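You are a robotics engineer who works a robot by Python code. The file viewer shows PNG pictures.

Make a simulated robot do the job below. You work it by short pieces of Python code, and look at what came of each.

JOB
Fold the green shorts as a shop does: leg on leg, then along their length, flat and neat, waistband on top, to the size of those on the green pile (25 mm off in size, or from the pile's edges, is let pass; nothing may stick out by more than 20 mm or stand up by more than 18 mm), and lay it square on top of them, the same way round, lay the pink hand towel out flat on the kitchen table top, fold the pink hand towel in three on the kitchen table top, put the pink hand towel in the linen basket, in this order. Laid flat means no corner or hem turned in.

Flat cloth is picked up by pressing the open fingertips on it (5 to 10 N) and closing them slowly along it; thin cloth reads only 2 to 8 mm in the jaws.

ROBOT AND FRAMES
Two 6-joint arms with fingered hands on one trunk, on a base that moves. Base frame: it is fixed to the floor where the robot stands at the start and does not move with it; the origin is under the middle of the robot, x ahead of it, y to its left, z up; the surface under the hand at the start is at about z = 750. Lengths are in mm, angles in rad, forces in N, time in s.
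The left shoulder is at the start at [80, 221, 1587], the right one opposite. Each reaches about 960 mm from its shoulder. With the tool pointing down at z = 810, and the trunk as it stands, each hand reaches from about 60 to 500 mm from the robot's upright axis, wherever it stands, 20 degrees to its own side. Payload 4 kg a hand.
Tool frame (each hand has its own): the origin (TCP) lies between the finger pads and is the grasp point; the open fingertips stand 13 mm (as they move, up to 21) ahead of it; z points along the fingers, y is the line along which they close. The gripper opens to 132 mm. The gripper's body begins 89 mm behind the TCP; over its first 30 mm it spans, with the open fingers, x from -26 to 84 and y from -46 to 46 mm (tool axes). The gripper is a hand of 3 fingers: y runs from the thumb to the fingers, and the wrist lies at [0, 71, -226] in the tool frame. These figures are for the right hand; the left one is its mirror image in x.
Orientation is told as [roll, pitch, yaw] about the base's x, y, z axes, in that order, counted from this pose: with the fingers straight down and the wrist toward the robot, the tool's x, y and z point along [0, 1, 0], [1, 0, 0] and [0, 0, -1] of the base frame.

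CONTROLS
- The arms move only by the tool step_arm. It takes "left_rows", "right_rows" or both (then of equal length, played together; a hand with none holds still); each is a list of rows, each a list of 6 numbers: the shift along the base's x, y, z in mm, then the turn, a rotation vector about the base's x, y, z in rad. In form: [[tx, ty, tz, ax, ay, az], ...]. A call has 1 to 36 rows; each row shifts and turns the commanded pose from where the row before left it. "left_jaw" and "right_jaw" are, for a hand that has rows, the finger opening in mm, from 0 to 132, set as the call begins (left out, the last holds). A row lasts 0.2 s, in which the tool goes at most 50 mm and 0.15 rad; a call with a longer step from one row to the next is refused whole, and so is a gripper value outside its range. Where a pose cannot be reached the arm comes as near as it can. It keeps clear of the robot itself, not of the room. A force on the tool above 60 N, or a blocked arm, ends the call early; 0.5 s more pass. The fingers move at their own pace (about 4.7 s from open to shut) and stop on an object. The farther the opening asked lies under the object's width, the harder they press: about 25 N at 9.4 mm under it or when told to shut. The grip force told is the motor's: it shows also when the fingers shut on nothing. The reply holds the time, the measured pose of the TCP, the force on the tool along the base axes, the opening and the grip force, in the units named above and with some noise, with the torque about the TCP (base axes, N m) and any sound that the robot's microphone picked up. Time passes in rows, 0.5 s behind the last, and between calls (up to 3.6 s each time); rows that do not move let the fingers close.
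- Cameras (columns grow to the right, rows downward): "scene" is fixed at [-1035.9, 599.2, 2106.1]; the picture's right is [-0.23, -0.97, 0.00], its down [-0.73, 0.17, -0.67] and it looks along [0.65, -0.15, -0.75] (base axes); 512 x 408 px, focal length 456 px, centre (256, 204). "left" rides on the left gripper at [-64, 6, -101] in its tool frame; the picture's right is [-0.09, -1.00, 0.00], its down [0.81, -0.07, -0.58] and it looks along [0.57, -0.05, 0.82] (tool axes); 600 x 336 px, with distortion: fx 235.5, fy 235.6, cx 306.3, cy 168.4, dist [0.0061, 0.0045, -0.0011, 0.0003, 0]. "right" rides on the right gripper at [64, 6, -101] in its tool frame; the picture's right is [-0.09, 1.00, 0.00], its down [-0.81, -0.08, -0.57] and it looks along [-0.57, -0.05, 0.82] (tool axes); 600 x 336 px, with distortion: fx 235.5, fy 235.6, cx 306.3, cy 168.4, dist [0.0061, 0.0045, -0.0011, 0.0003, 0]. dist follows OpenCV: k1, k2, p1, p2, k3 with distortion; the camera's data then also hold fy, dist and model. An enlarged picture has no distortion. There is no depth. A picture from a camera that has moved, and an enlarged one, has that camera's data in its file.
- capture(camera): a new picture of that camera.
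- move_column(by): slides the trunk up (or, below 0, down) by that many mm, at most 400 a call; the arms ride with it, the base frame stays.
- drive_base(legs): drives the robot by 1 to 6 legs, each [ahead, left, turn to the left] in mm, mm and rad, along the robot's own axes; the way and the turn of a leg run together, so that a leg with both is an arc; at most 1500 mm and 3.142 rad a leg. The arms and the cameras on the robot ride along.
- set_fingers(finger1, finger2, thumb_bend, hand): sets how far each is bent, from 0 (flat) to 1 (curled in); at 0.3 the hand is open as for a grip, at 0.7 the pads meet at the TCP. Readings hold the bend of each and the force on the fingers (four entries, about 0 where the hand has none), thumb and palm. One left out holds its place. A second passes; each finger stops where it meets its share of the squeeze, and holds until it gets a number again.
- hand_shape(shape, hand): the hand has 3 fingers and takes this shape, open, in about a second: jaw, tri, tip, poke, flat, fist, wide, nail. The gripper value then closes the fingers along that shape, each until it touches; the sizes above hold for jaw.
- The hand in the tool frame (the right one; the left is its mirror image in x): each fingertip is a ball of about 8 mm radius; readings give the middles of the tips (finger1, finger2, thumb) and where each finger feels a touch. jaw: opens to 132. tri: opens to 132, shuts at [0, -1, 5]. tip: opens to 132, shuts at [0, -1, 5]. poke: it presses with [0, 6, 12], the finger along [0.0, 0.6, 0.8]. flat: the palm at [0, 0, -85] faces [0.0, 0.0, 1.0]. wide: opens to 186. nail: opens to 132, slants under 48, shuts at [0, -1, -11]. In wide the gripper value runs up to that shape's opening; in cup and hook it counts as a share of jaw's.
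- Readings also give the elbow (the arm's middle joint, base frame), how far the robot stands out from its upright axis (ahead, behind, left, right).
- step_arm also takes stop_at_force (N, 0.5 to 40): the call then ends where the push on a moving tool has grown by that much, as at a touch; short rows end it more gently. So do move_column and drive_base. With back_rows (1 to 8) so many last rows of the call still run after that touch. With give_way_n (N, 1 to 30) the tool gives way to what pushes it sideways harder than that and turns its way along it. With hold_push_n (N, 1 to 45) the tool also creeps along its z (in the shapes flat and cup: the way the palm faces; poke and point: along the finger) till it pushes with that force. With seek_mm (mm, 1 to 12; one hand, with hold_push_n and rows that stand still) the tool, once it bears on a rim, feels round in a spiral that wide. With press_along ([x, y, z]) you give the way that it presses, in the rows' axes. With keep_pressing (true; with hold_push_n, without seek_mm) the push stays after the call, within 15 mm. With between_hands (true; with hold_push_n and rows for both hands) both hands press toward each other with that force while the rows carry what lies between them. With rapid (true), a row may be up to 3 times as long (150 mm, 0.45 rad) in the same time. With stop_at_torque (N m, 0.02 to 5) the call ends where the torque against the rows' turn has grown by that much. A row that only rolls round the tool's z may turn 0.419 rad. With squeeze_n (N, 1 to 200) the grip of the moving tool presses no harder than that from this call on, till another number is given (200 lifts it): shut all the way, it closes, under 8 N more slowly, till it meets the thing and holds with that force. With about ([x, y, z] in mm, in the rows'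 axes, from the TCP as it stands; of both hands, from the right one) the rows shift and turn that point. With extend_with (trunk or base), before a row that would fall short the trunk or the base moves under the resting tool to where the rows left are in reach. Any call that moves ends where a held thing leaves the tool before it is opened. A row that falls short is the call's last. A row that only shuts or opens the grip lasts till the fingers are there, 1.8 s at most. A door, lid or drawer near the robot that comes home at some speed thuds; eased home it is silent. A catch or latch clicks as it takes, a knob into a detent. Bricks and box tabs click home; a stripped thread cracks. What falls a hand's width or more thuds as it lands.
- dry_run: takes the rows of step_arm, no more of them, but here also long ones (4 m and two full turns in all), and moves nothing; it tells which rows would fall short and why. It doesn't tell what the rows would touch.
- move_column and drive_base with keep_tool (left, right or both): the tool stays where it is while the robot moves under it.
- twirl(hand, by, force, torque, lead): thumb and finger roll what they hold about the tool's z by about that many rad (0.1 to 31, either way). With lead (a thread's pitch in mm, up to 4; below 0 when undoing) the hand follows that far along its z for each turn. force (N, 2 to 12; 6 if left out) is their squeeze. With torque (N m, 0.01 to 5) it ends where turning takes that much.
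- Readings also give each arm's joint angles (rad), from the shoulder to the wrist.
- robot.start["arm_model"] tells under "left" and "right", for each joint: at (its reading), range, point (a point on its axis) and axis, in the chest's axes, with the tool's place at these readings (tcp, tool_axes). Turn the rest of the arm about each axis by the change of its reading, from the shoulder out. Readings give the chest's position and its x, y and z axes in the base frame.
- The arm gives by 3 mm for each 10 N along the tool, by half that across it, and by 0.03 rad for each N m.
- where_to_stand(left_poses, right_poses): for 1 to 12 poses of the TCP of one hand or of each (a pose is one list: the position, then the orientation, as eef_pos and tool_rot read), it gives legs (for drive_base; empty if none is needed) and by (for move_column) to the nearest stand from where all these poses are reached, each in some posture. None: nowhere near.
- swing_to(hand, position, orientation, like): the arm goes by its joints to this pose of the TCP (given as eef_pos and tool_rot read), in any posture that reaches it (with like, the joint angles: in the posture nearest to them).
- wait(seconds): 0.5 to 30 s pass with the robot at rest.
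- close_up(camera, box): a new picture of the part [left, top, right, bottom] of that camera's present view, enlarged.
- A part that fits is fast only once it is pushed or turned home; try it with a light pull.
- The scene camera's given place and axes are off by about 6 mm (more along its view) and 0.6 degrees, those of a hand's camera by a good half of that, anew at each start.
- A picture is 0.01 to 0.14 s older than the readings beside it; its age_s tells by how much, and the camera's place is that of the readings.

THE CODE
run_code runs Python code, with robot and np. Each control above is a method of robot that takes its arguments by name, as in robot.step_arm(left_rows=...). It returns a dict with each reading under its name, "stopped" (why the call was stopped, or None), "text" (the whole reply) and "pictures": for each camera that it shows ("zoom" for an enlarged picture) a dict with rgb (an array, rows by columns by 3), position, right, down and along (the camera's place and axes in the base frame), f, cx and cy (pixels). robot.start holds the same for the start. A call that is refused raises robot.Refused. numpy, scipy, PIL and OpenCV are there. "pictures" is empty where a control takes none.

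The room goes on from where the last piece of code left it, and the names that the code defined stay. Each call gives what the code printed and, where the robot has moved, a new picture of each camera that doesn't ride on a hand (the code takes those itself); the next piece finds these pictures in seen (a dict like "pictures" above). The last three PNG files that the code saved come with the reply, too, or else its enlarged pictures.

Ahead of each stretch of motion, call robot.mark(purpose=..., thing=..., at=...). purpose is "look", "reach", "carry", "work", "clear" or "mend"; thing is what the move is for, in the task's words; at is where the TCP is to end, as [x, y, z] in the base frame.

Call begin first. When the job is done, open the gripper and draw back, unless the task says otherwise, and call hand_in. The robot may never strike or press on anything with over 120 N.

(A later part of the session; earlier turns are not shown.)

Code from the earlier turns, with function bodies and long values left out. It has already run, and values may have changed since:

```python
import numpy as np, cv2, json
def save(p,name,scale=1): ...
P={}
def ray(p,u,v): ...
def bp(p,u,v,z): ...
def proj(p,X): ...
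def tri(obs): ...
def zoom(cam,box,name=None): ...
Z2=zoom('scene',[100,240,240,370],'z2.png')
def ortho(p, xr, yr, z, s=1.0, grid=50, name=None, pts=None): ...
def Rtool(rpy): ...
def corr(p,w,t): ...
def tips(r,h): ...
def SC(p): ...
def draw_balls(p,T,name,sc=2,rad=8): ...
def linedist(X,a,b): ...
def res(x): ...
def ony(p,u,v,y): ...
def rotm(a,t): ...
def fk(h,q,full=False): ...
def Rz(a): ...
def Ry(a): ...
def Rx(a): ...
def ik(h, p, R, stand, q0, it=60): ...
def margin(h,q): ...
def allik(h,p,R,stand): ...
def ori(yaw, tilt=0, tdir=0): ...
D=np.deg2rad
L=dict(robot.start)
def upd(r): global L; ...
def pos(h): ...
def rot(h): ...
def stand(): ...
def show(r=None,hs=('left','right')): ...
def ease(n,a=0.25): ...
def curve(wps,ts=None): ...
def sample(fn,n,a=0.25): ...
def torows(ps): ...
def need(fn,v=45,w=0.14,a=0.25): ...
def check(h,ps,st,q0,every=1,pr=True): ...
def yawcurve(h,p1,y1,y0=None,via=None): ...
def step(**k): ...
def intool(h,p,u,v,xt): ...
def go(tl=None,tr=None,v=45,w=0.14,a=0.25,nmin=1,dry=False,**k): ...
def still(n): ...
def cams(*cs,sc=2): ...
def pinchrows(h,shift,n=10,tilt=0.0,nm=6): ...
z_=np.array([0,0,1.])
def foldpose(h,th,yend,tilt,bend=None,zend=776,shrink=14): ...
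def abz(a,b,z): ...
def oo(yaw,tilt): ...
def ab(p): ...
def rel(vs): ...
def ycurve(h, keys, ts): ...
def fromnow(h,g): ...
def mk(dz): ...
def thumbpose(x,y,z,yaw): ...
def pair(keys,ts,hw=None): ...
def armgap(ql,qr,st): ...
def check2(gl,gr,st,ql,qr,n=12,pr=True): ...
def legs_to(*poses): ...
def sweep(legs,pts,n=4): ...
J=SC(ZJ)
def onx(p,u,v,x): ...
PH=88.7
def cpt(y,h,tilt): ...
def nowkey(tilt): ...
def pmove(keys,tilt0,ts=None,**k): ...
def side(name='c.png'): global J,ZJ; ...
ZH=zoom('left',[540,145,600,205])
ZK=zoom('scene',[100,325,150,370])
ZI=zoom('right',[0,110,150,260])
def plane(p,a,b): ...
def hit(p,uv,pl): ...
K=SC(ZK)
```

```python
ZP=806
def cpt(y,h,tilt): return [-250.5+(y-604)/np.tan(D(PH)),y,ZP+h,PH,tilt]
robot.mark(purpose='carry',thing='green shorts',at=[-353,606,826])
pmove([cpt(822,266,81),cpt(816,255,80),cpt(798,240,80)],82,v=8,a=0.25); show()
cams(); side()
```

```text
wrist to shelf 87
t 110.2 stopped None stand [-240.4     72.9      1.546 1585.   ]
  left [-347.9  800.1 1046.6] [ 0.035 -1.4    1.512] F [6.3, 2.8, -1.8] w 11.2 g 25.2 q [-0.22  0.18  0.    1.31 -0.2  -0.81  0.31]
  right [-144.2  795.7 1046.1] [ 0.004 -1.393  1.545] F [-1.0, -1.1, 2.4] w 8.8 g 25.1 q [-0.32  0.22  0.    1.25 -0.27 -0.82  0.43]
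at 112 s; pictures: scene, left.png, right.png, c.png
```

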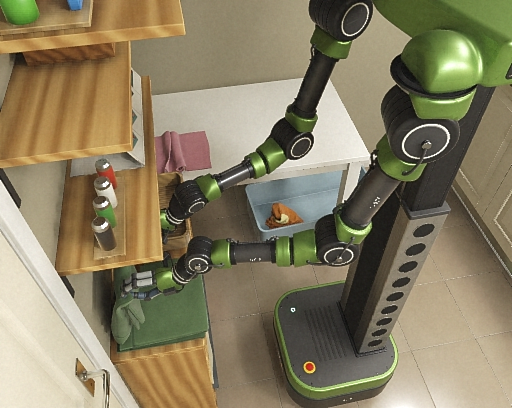

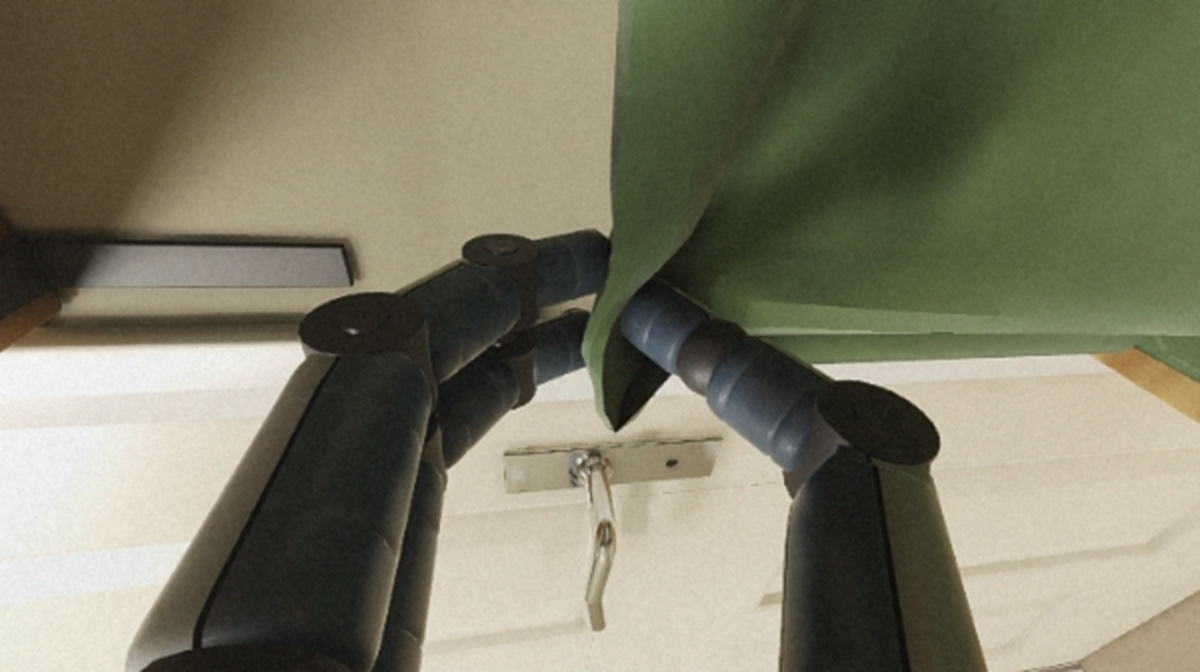

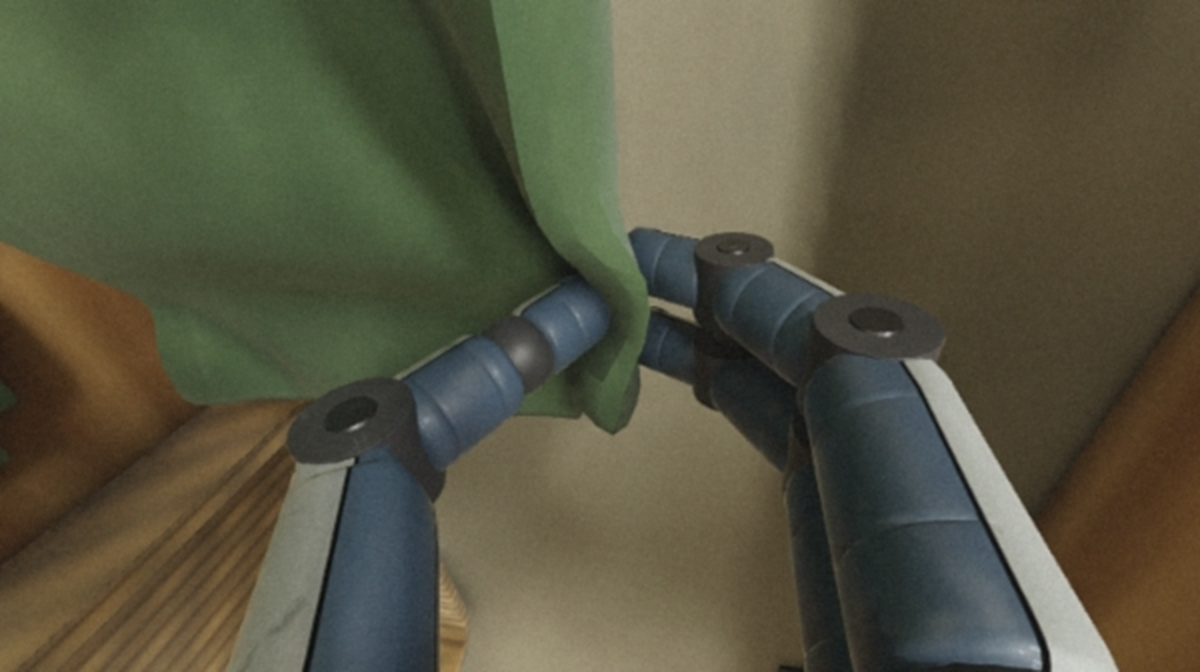

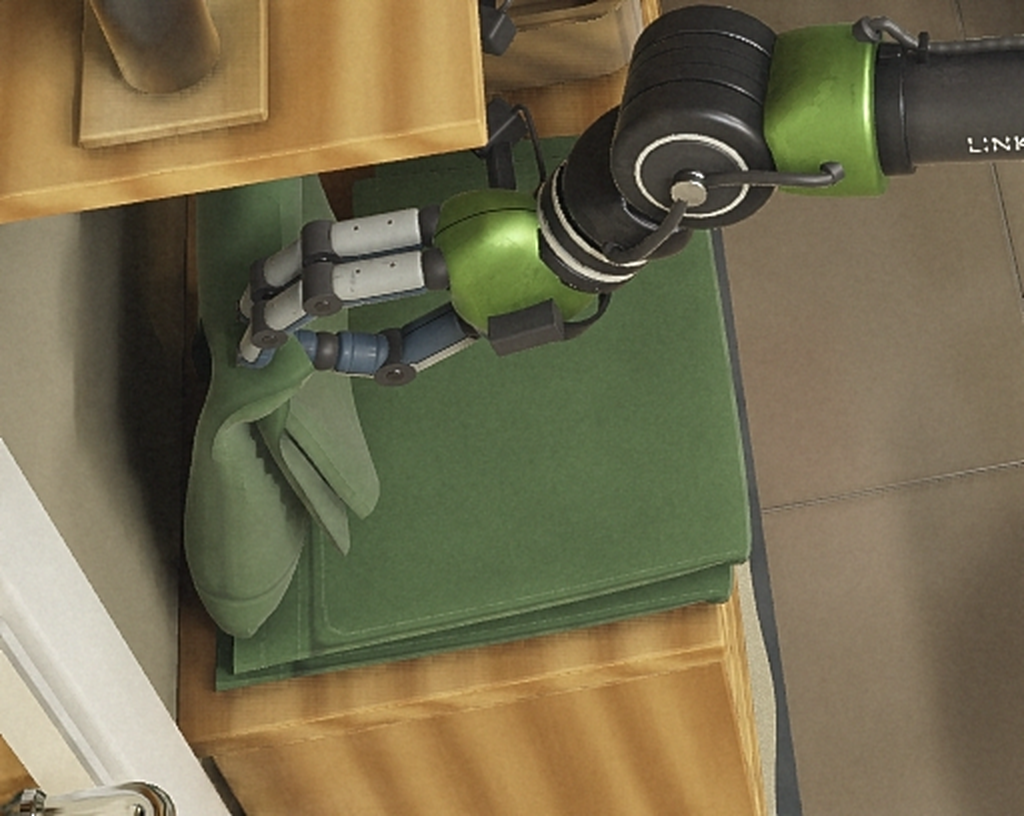

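```python
ZK=zoom('scene',[100,285,160,355]); save(ZK,'a.png',2)
print(bp(J,122,318,806).round(),bp(J,100,175,800).round())
```

```text
[-368.  865.  806.] [-188.  883.  800.]
at 112 s; pictures: a.png
```

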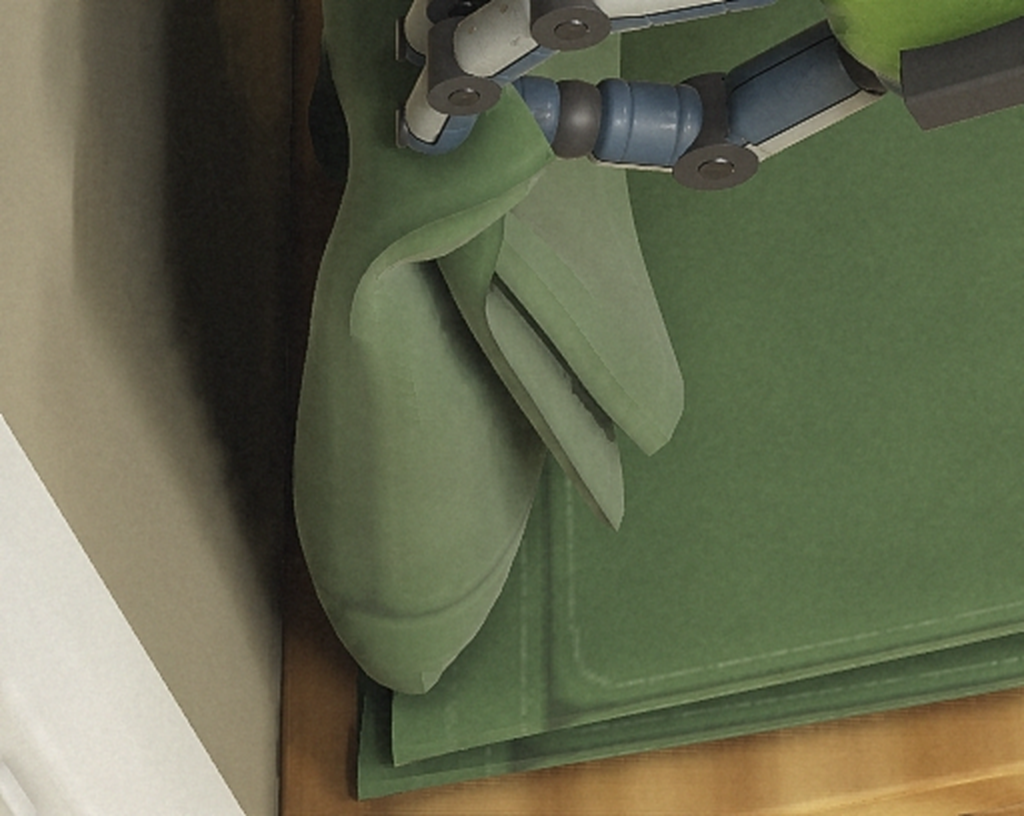

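```python
pmove([cpt(782,218,80),cpt(780,190,80)],80,v=9,a=0.25); show()
cams(); ZK=zoom('scene',[100,260,190,360]); save(ZK,'c.png',2)
```

```text
wrist to shelf 124
t 113.5 stopped None stand [-240.4     72.9      1.546 1585.   ]
  left [-349.   781.9  995.2] [-0.019 -1.394  1.566] F [7.0, 3.2, -1.7] w 11.2 g 24.8 q [-0.22  0.17  0.    1.17 -0.23 -0.66  0.36]
  right [-144.4  777.9  996.1] [ 0.    -1.4    1.548] F [-2.3, -1.2, 2.4] w 8.8 g 24.7 q [-0.33  0.21  0.    1.11 -0.34 -0.67  0.52]
at 114 s; pictures: scene, left.png, right.png, c.png
```

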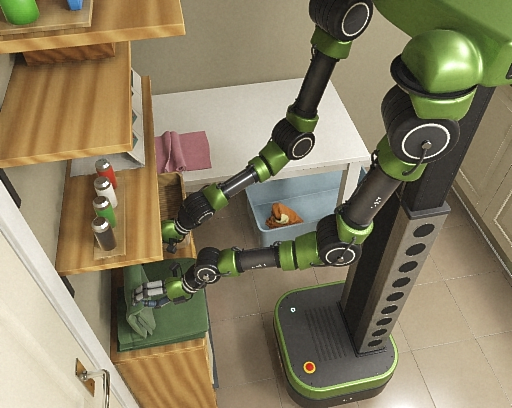

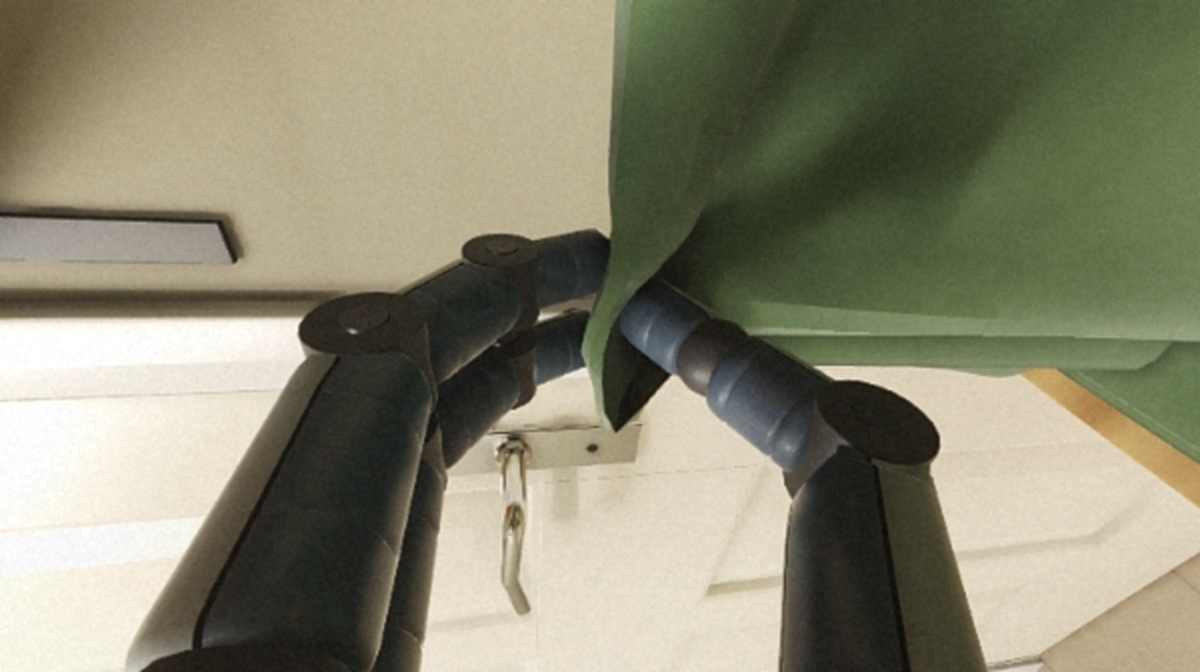

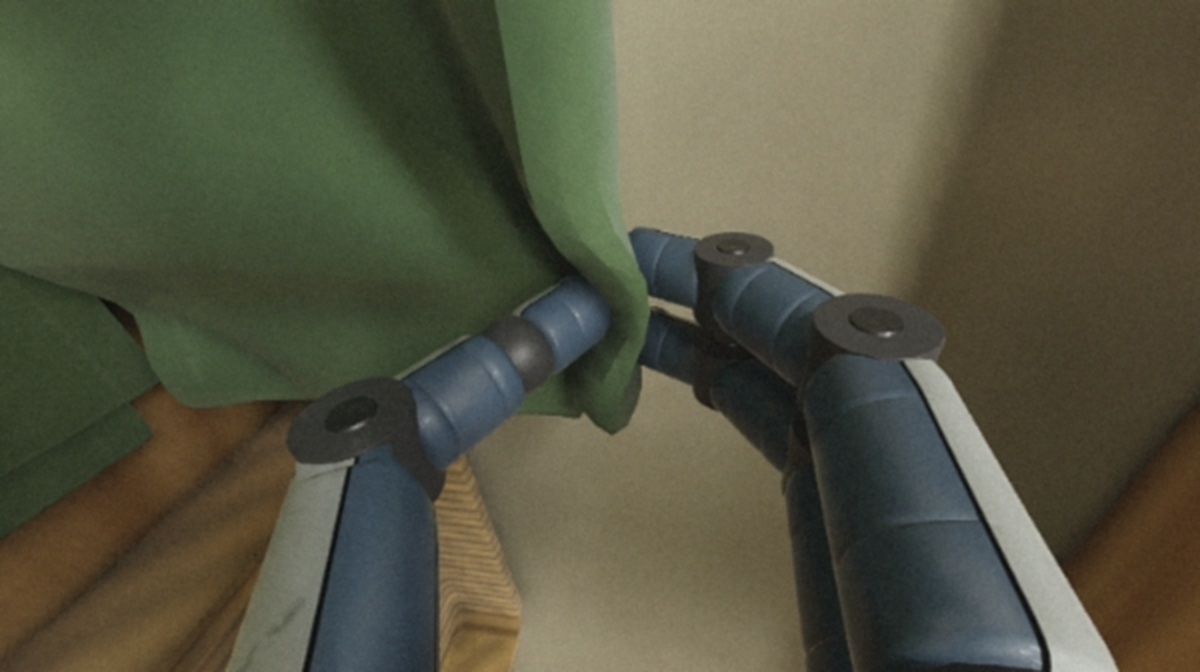

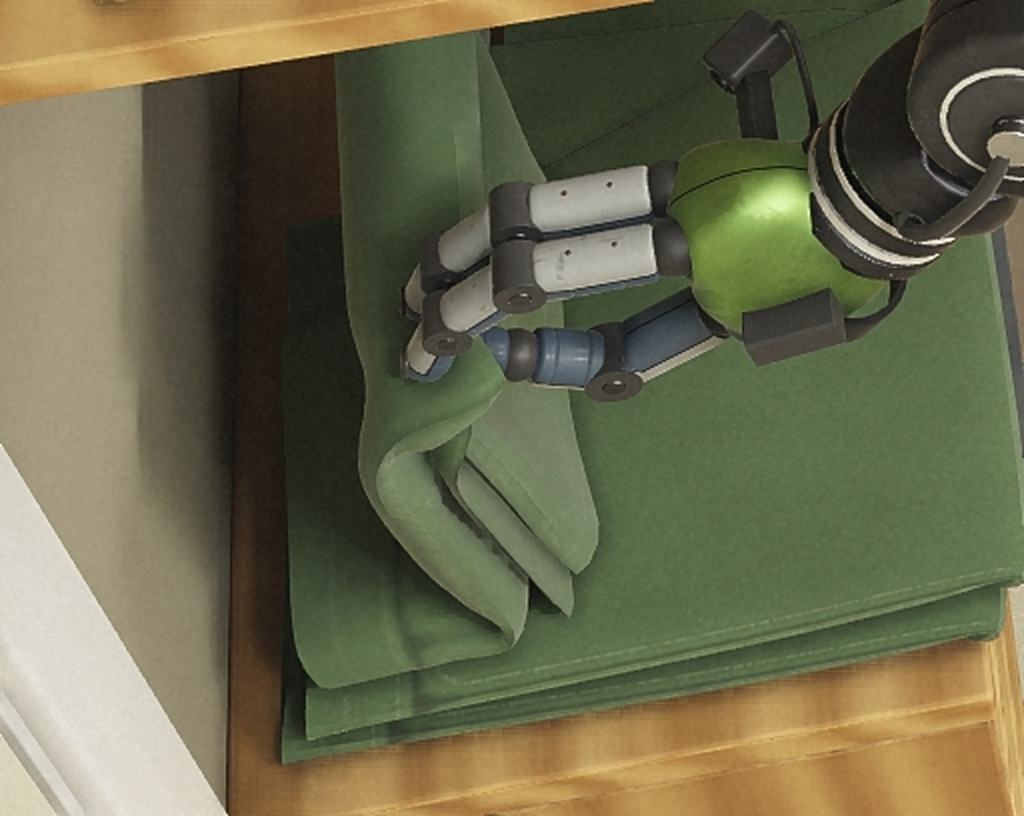

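```python
K=SC(ZK)
print('my wb straight corner',bp(K,158,343,813).round(),bp(K,255,323,813).round(),'outer',bp(K,143.5,112,812).round(),'pile corner',bp(K,152.5,369,804).round())
print('hem corner',tri([(K,285,308),(P['left'],573,183)]))
print('pile hem corners (right cam)',bp(P['right'],65,201,795).round(),bp(P['right'],76,218,783).round(),'my hem corner',bp(P['right'],92,202,812).round())
print('scene pile hem corner',tri([(P['right'],79,191),(SC(Z2),163,81)]),tri([(P['right'],76,218),(SC(Z2),173,72)]))
```

```text
my wb straight corner [-371.  865.  813.] [-372.  795.  813.] outer [-170.  869.  812.] pile corner [-386.  871.  804.]
hem corner (array([-366.03295763,  772.39860255,  815.15353443]), [0.7, 0.7])
pile hem corners (right cam) [-97. 782. 795.] [-73. 785. 783.] my hem corner [-92. 787. 812.]
scene pile hem corner (array([-100.25695499,  790.16367045,  805.72490312]), [2.3, 2.3]) (array([-76.47255183, 782.13913379, 788.89445053]), [0.3, 0.3])
at 114 s; pictures: none, as the robot has not moved
```

```python
pmove([cpt(768,177,80),cpt(738,157,80),cpt(712,131,79)],80,v=10,a=0.25); show()
cams(); ZK=zoom('scene',[105,255,205,365]); save(ZK,'c.png',2)
```

```text
wrist to shelf 177
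t 116.8 stopped None stand [-240.4     72.9      1.546 1585.   ]
  left [-349.9  714.6  937.3] [-0.004 -1.375  1.557] F [5.6, 2.9, -1.7] w 11.2 g 25.0 q [-0.27  0.05  0.    1.14 -0.33 -0.56  0.5 ]
  right [-146.1  709.4  937.2] [ 0.024 -1.379  1.524] F [-0.7, -1.0, 2.8] w 8.8 g 24.7 q [-0.39  0.1   0.    1.08 -0.44 -0.58  0.68]
at 117 s; pictures: scene, left.png, right.png, c.png
```

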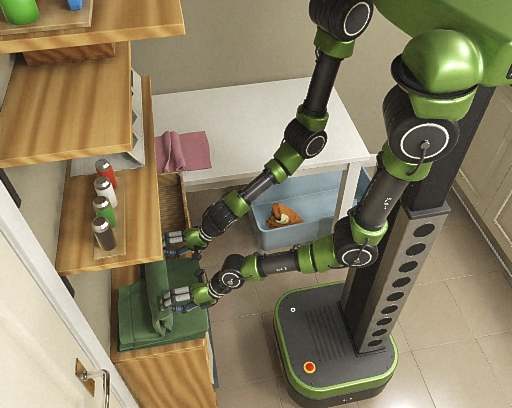

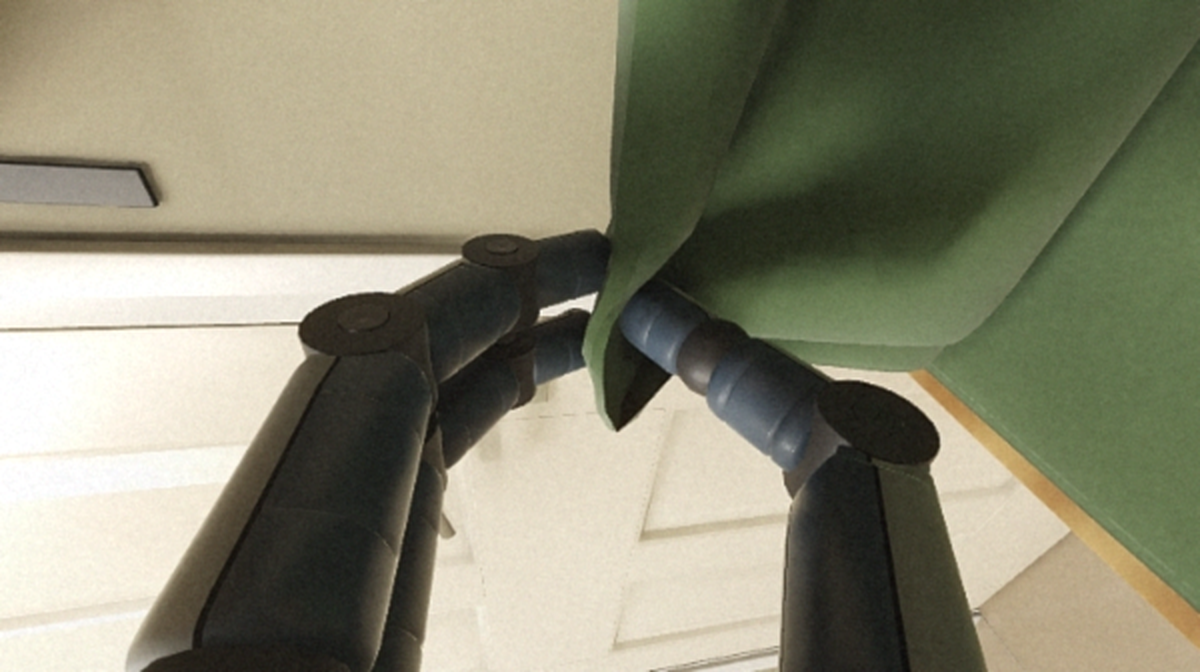

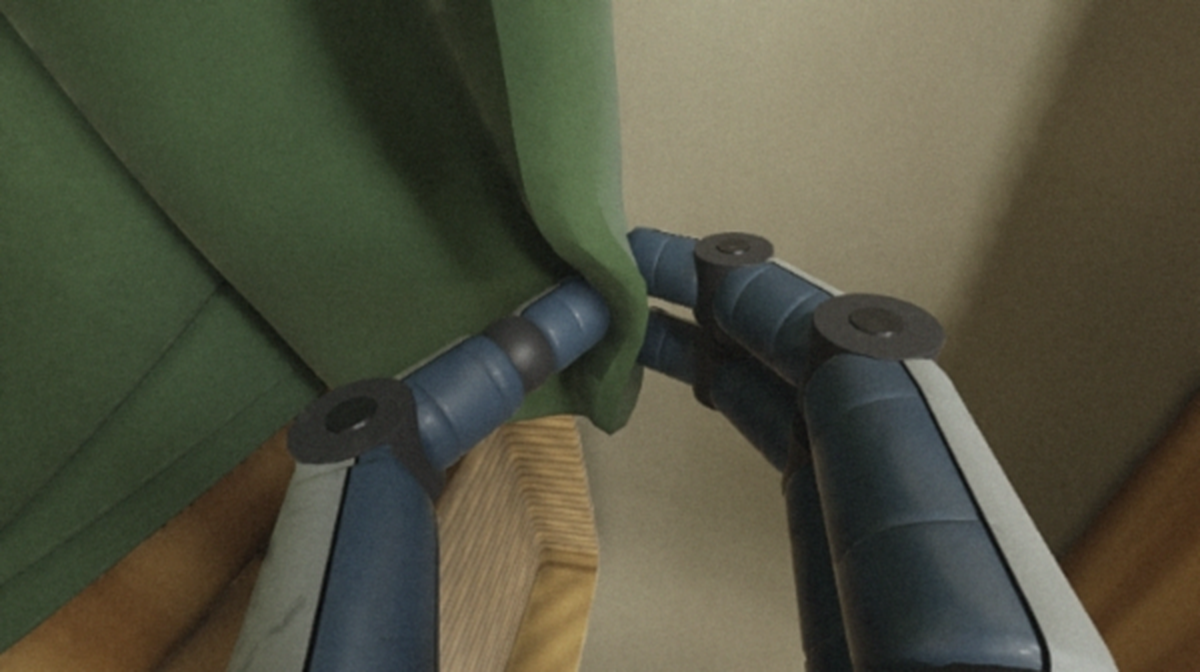

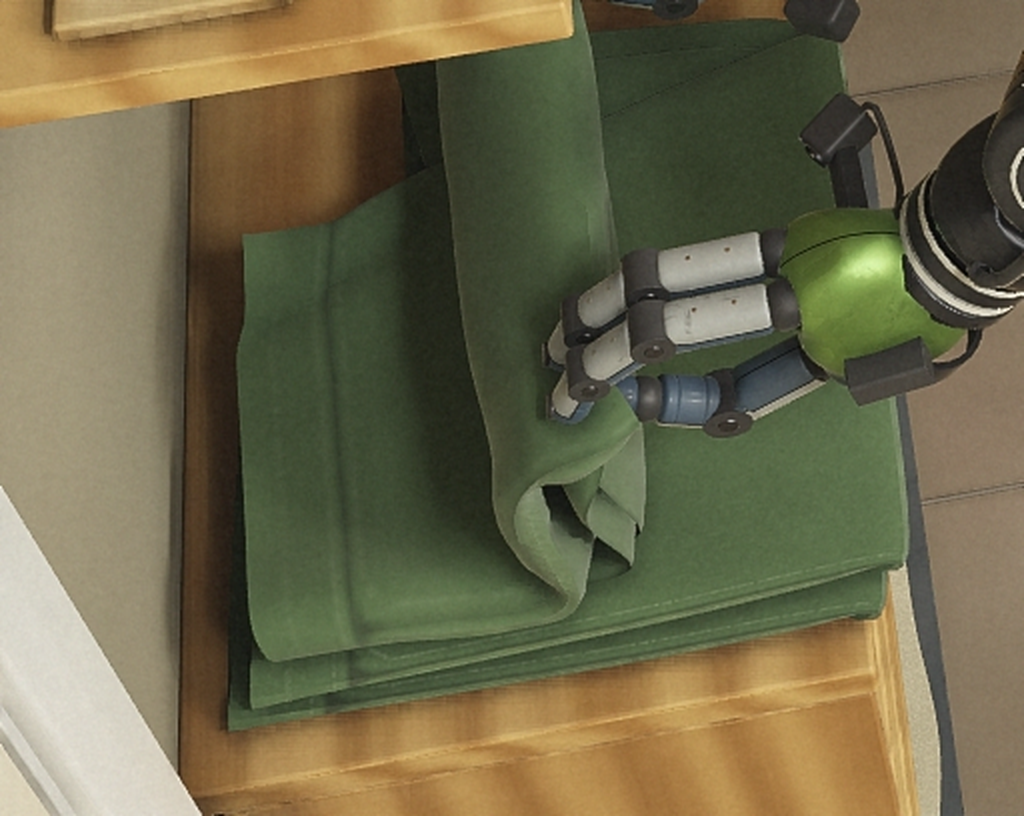

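```python
pmove([cpt(662,78,72),cpt(624,40,64),cpt(607,27,61)],79,v=12,a=0.25); show()
cams(); ZK=zoom('scene',[105,245,225,365]); save(ZK,'c.png',2); K=SC(ZK)
```

```text
wrist to shelf 260
t 120.5 stopped None stand [-240.4     72.9      1.546 1585.   ]
  left [-352.2  608.9  833.8] [ 0.005 -1.072  1.541] F [4.7, 2.9, 0.3] w 11.2 g 25.4 q [-0.32 -0.03  0.    1.08 -0.19 -0.7   0.45]
  right [-148.   604.6  833.4] [-0.007 -1.065  1.552] F [-1.6, -0.9, 3.3] w 8.8 g 25.0 q [-0.46  0.03  0.    1.01 -0.25 -0.72  0.62]
at 121 s; pictures: scene, left.png, right.png, c.png
```

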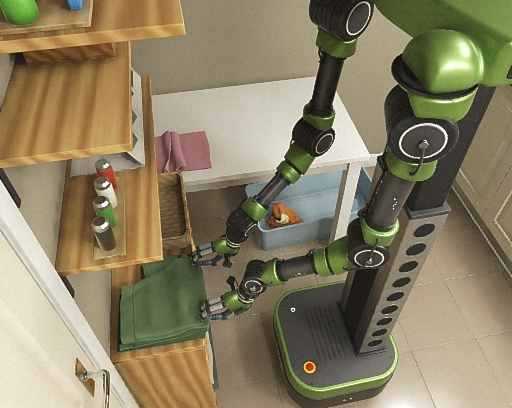

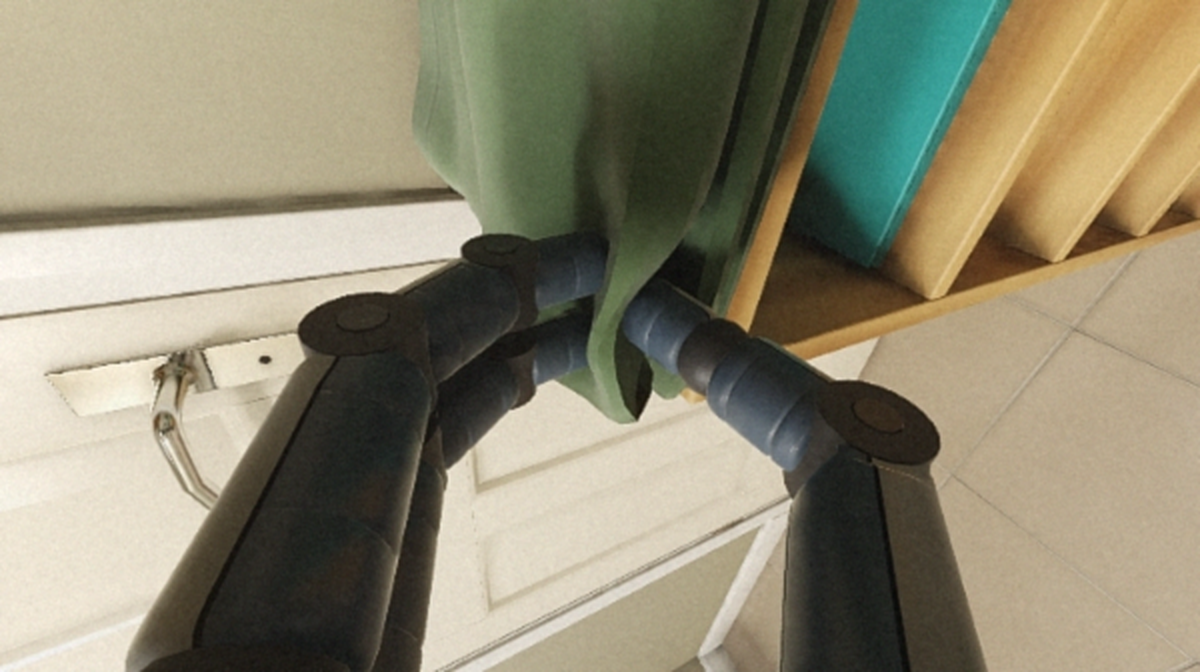

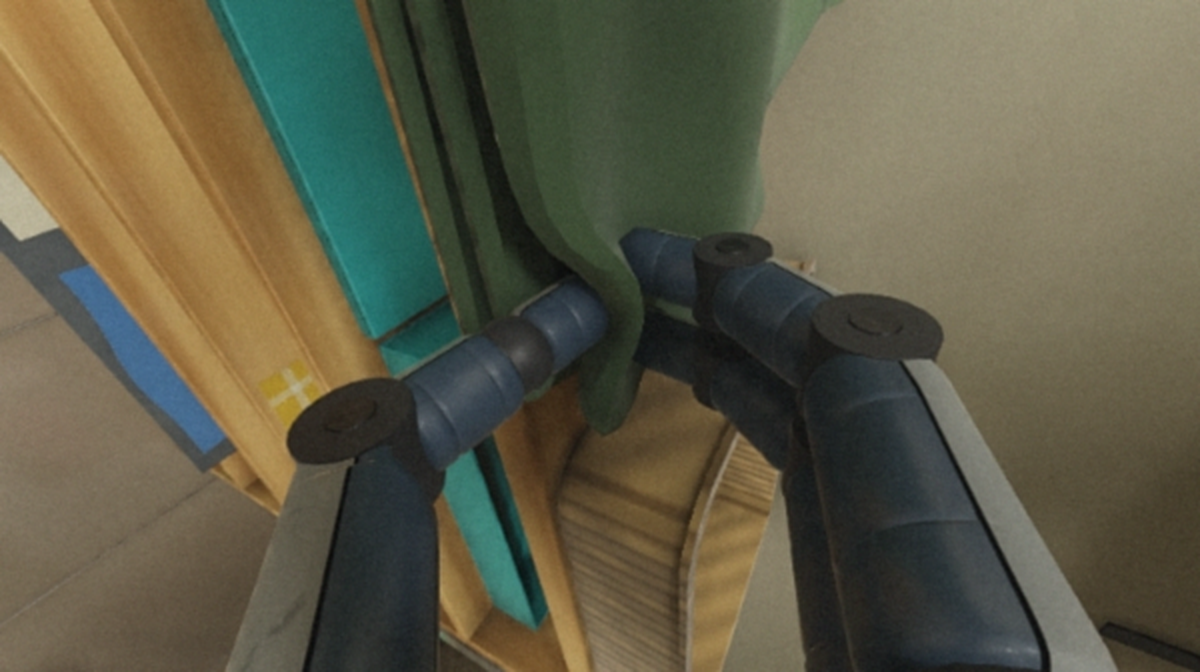

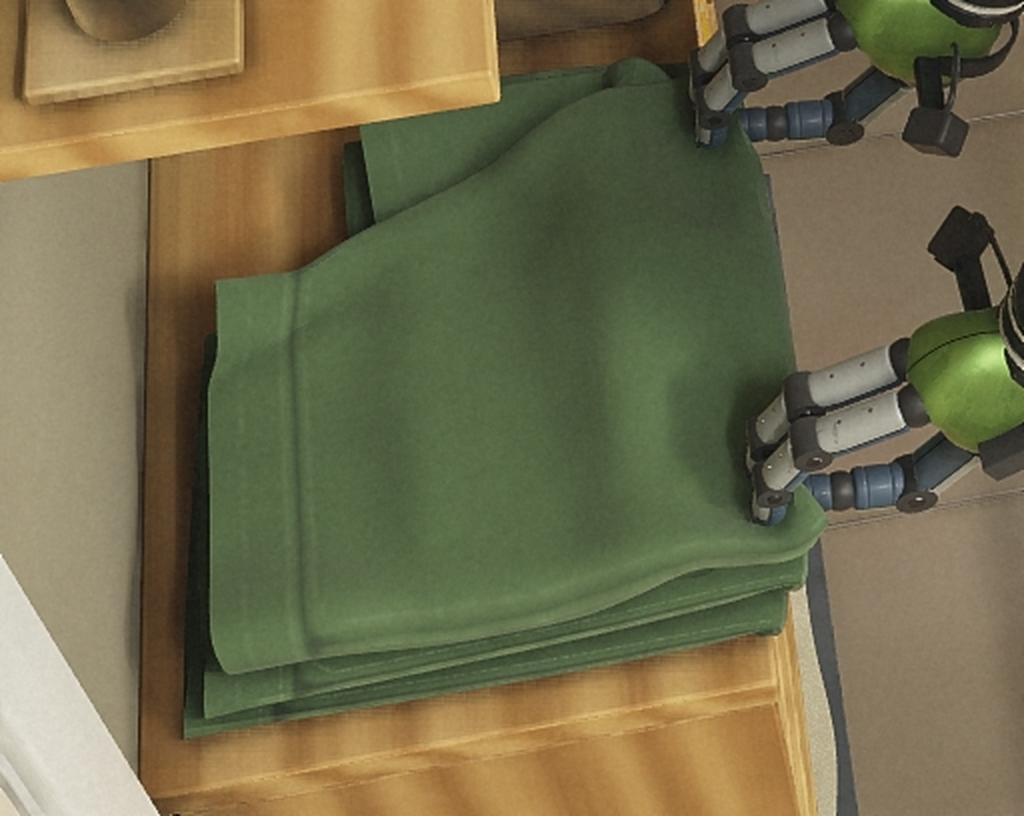

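```python
for y in(655,675): print('hump sil L',[ony(P['left'],u/2,v/2,y).round() for u,v in((418,10),(413,130),(450,185))],'R',[ony(P['right'],u/2,v/2,y).round() for u,v in((830,8),(765,120),(762,210))])
for n_,(u,v,z) in dict(wbS=(222,672,818),wbO=(217,281,816),hemO=(360,128,812),ridgeL=(825,530,838),foldmid=(775,230,822),loop=(635,60,825),pileS=(205,715,804),pilefold=(805,585,803)).items(): print(n_,bp(K,u/2,v/2,z).round())
print('ridge end L',tri([(K,411,263),(P['left'],315,210)]))
```

```text
hump sil L [array([-291.,  655.,  863.]), array([-316.,  655.,  868.]), array([-330.,  655.,  861.])] R [array([-206.,  655.,  867.]), array([-183.,  655.,  855.]), array([-159.,  655.,  857.])]
hump sil L [array([-292.,  675.,  860.]), array([-320.,  675.,  865.]), array([-336.,  675.,  857.])] R [array([-205.,  675.,  864.]), array([-178.,  675.,  850.]), array([-151.,  675.,  852.])]
wbS [-374.  860.  818.]
wbO [-172.  855.  816.]
hemO [-96. 782. 812.]
ridgeL [-379.  592.  838.]
foldmid [-209.  590.  822.]
loop [-96. 643. 825.]
pileS [-385.  871.  804.]
pilefold [-385.  605.  803.]
ridge end L (array([-374.40750823,  593.32571197,  834.3116166 ]), [0.4, 0.4])
at 121 s; pictures: none, as the robot has not moved
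```

```python
bk=-np.array([np.cos(D(PH)),np.sin(D(PH)),0])
vs=[z_*1,z_*1,z_*1,z_*0.5,bk*4+z_*1,bk*8+z_*2,bk*10+z_*3,bk*10+z_*8,bk*4+z_*14,z_*10]
robot.mark(purpose='clear',thing='green shorts',at=(pos('left')+sum(vs)).round().tolist())
step(left_rows=rel(vs),right_rows=rel(vs),left_jaw=30,right_jaw=30); show()
cams(); ZK=zoom('scene',[105,245,225,365]); save(ZK,'c.png',2); K=SC(ZK)
```

```text
t 123.1 stopped None stand [-240.4     72.9      1.546 1585.   ]
  left [-353.9  573.   874.9] [ 0.007 -1.066  1.541] F [2.6, 1.6, -1.6] w 31.3 g 0.1 q [-0.36 -0.19  0.    1.38 -0.18 -0.85  0.46]
  right [-149.   568.3  874.5] [-0.009 -1.061  1.552] F [0.6, -1.9, 2.5] w 29.6 g 0.0 q [-0.51 -0.13  0.    1.32 -0.23 -0.88  0.63]
at 123 s; pictures: scene, left.png, right.png, c.png
```

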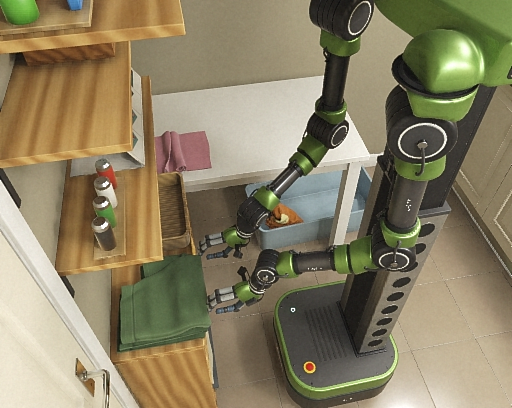

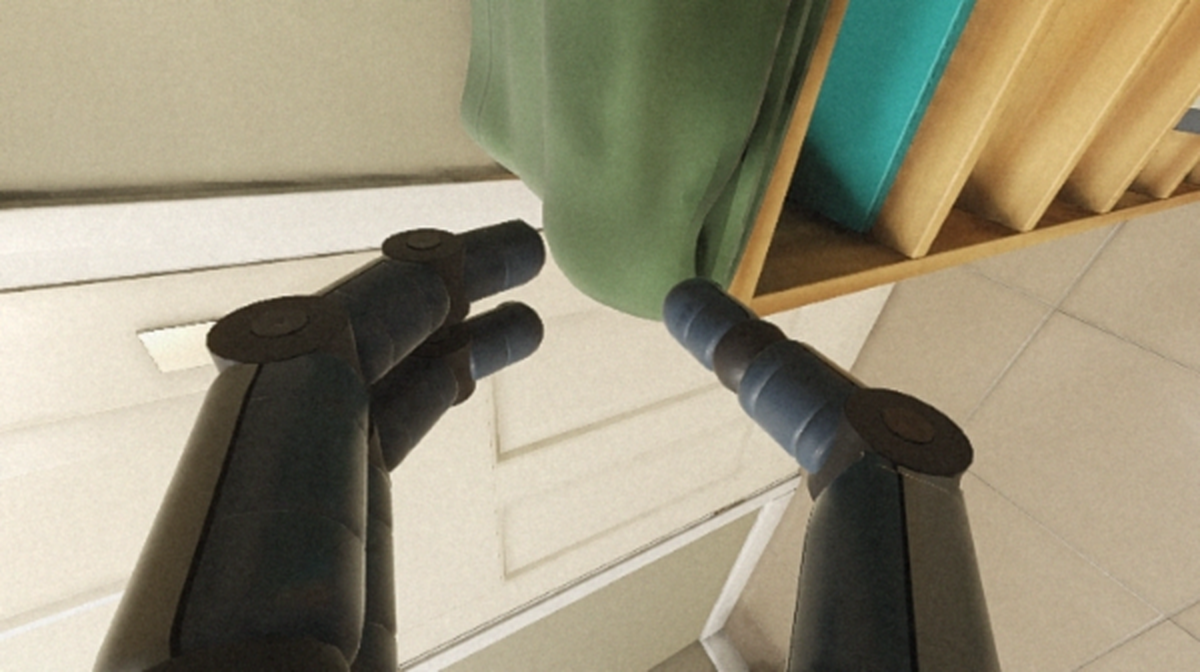

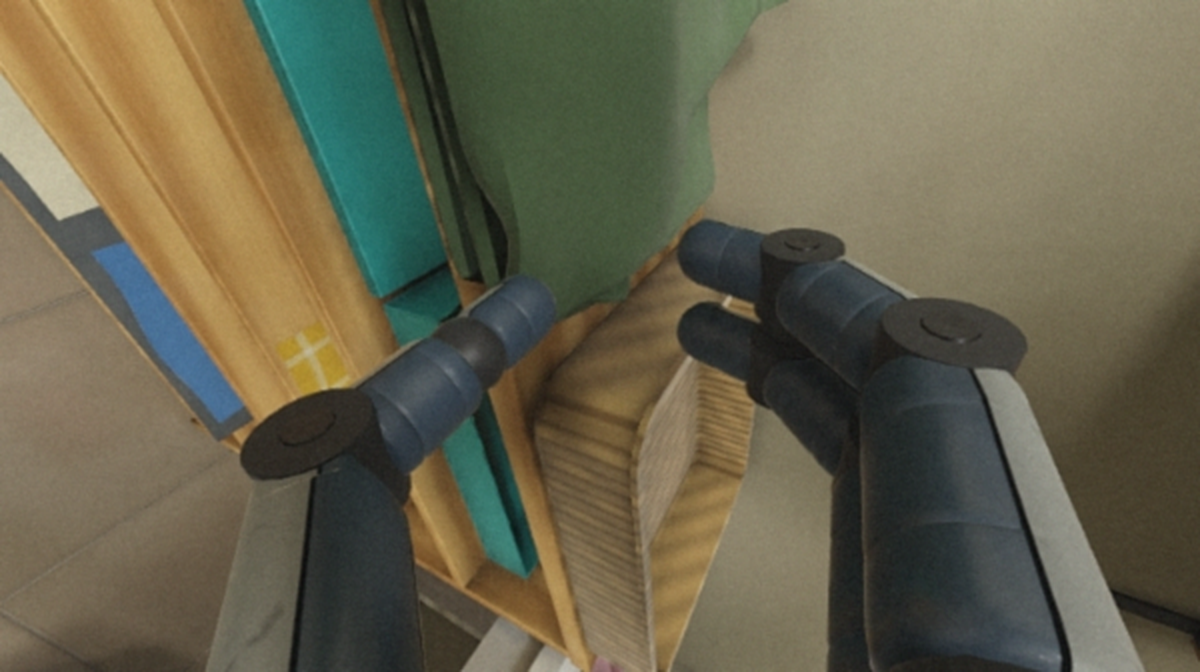

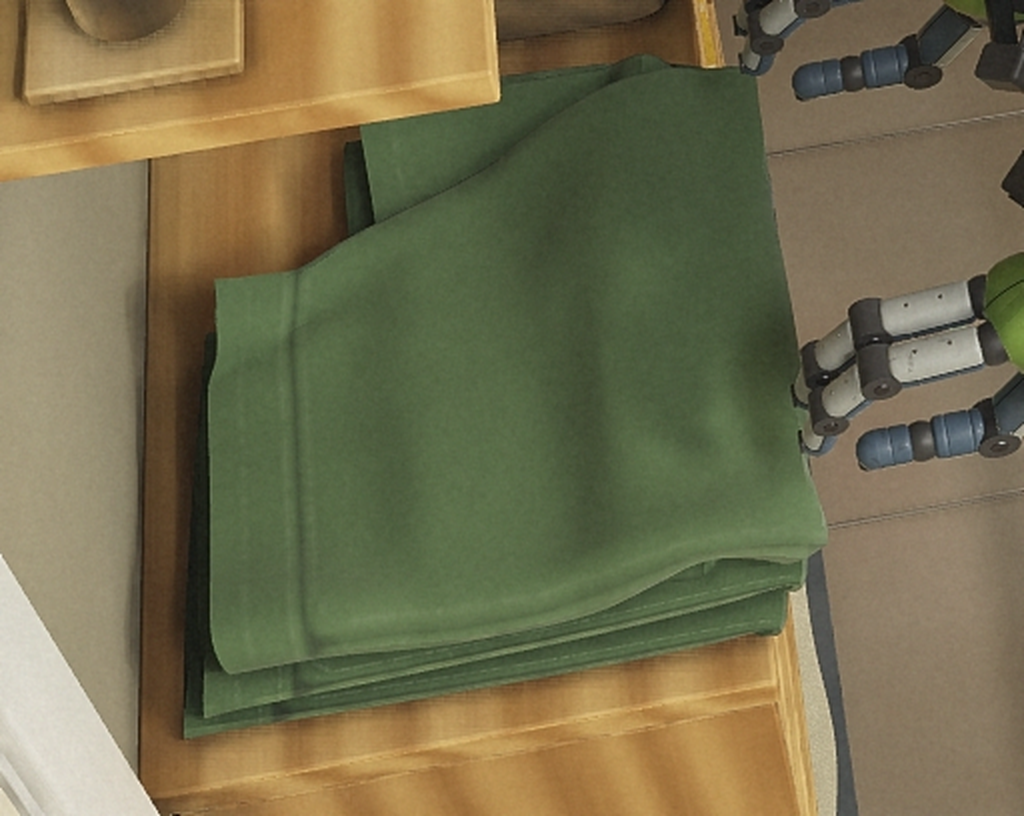

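```python
for y in(635,655): print('crest L',[ony(P['left'],u/2,v/2,y).round() for u,v in((546,10),(545,120),(543,215),(575,288))],'R',[ony(P['right'],u/2,v/2,y).round() for u,v in((745,40),(709,100),(713,185))])
print('waistband sil L',[ony(P['left'],u/2,v/2,862).round() for u,v in((472,5),(463,100),(470,140))],'R',[ony(P['right'],u/2,v/2,857).round() for u,v in((785,2),(758,14))])
print('fold bottom L',[ony(P['left'],u/2,v/2,597).round() for u,v in((785,5),(750,135),(700,225))],'R',[ony(P['right'],u/2,v/2,590).round() for u,v in((425,5),(470,170),(510,240))])
print('hem loop',tri([(K,324,28),(P['right'],356,92)]), 'fold outer end',tri([(K,376,34),(P['right'],313,150)]))
ZH=zoom('left',[200,0,420,170]); save(ZH,'a.png',2)
ZI=zoom('right',[190,0,410,170]); save(ZI,'b.png',2)
ZK2=zoom('scene',[150,300,225,355]); save(ZK2,'c.png',2)
```

```text
crest L [array([-291.,  635.,  867.]), array([-319.,  635.,  868.]), array([-349.,  635.,  868.]), array([-381.,  635.,  855.])] R [array([-200.,  635.,  885.]), array([-185.,  635.,  875.]), array([-160.,  635.,  877.])]
crest L [array([-291.,  655.,  859.]), array([-323.,  655.,  859.]), array([-357.,  655.,  860.]), array([-393.,  655.,  845.])] R [array([-198.,  655.,  879.]), array([-181.,  655.,  868.]), array([-152.,  655.,  870.])]
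waistband sil L [array([-292.,  862.,  826.]), array([-348.,  862.,  837.]), array([-375.,  862.,  835.])] R [array([-196.,  857.,  845.]), array([-191.,  857.,  828.])]
fold bottom L [array([-285.,  597.,  815.]), array([-317.,  597.,  817.]), array([-343.,  597.,  830.])] R [array([-216.,  590.,  816.]), array([-175.,  590.,  816.]), array([-154.,  590.,  825.])]
hem loop (array([-150.98859481,  635.2590218 ,  882.64191599]), [10.9, 10.9]) fold outer end (array([-143.67658652,  586.20199663,  867.67180861]), [1.4, 1.4])
at 123 s; pictures: a.png, b.png, c.png
```

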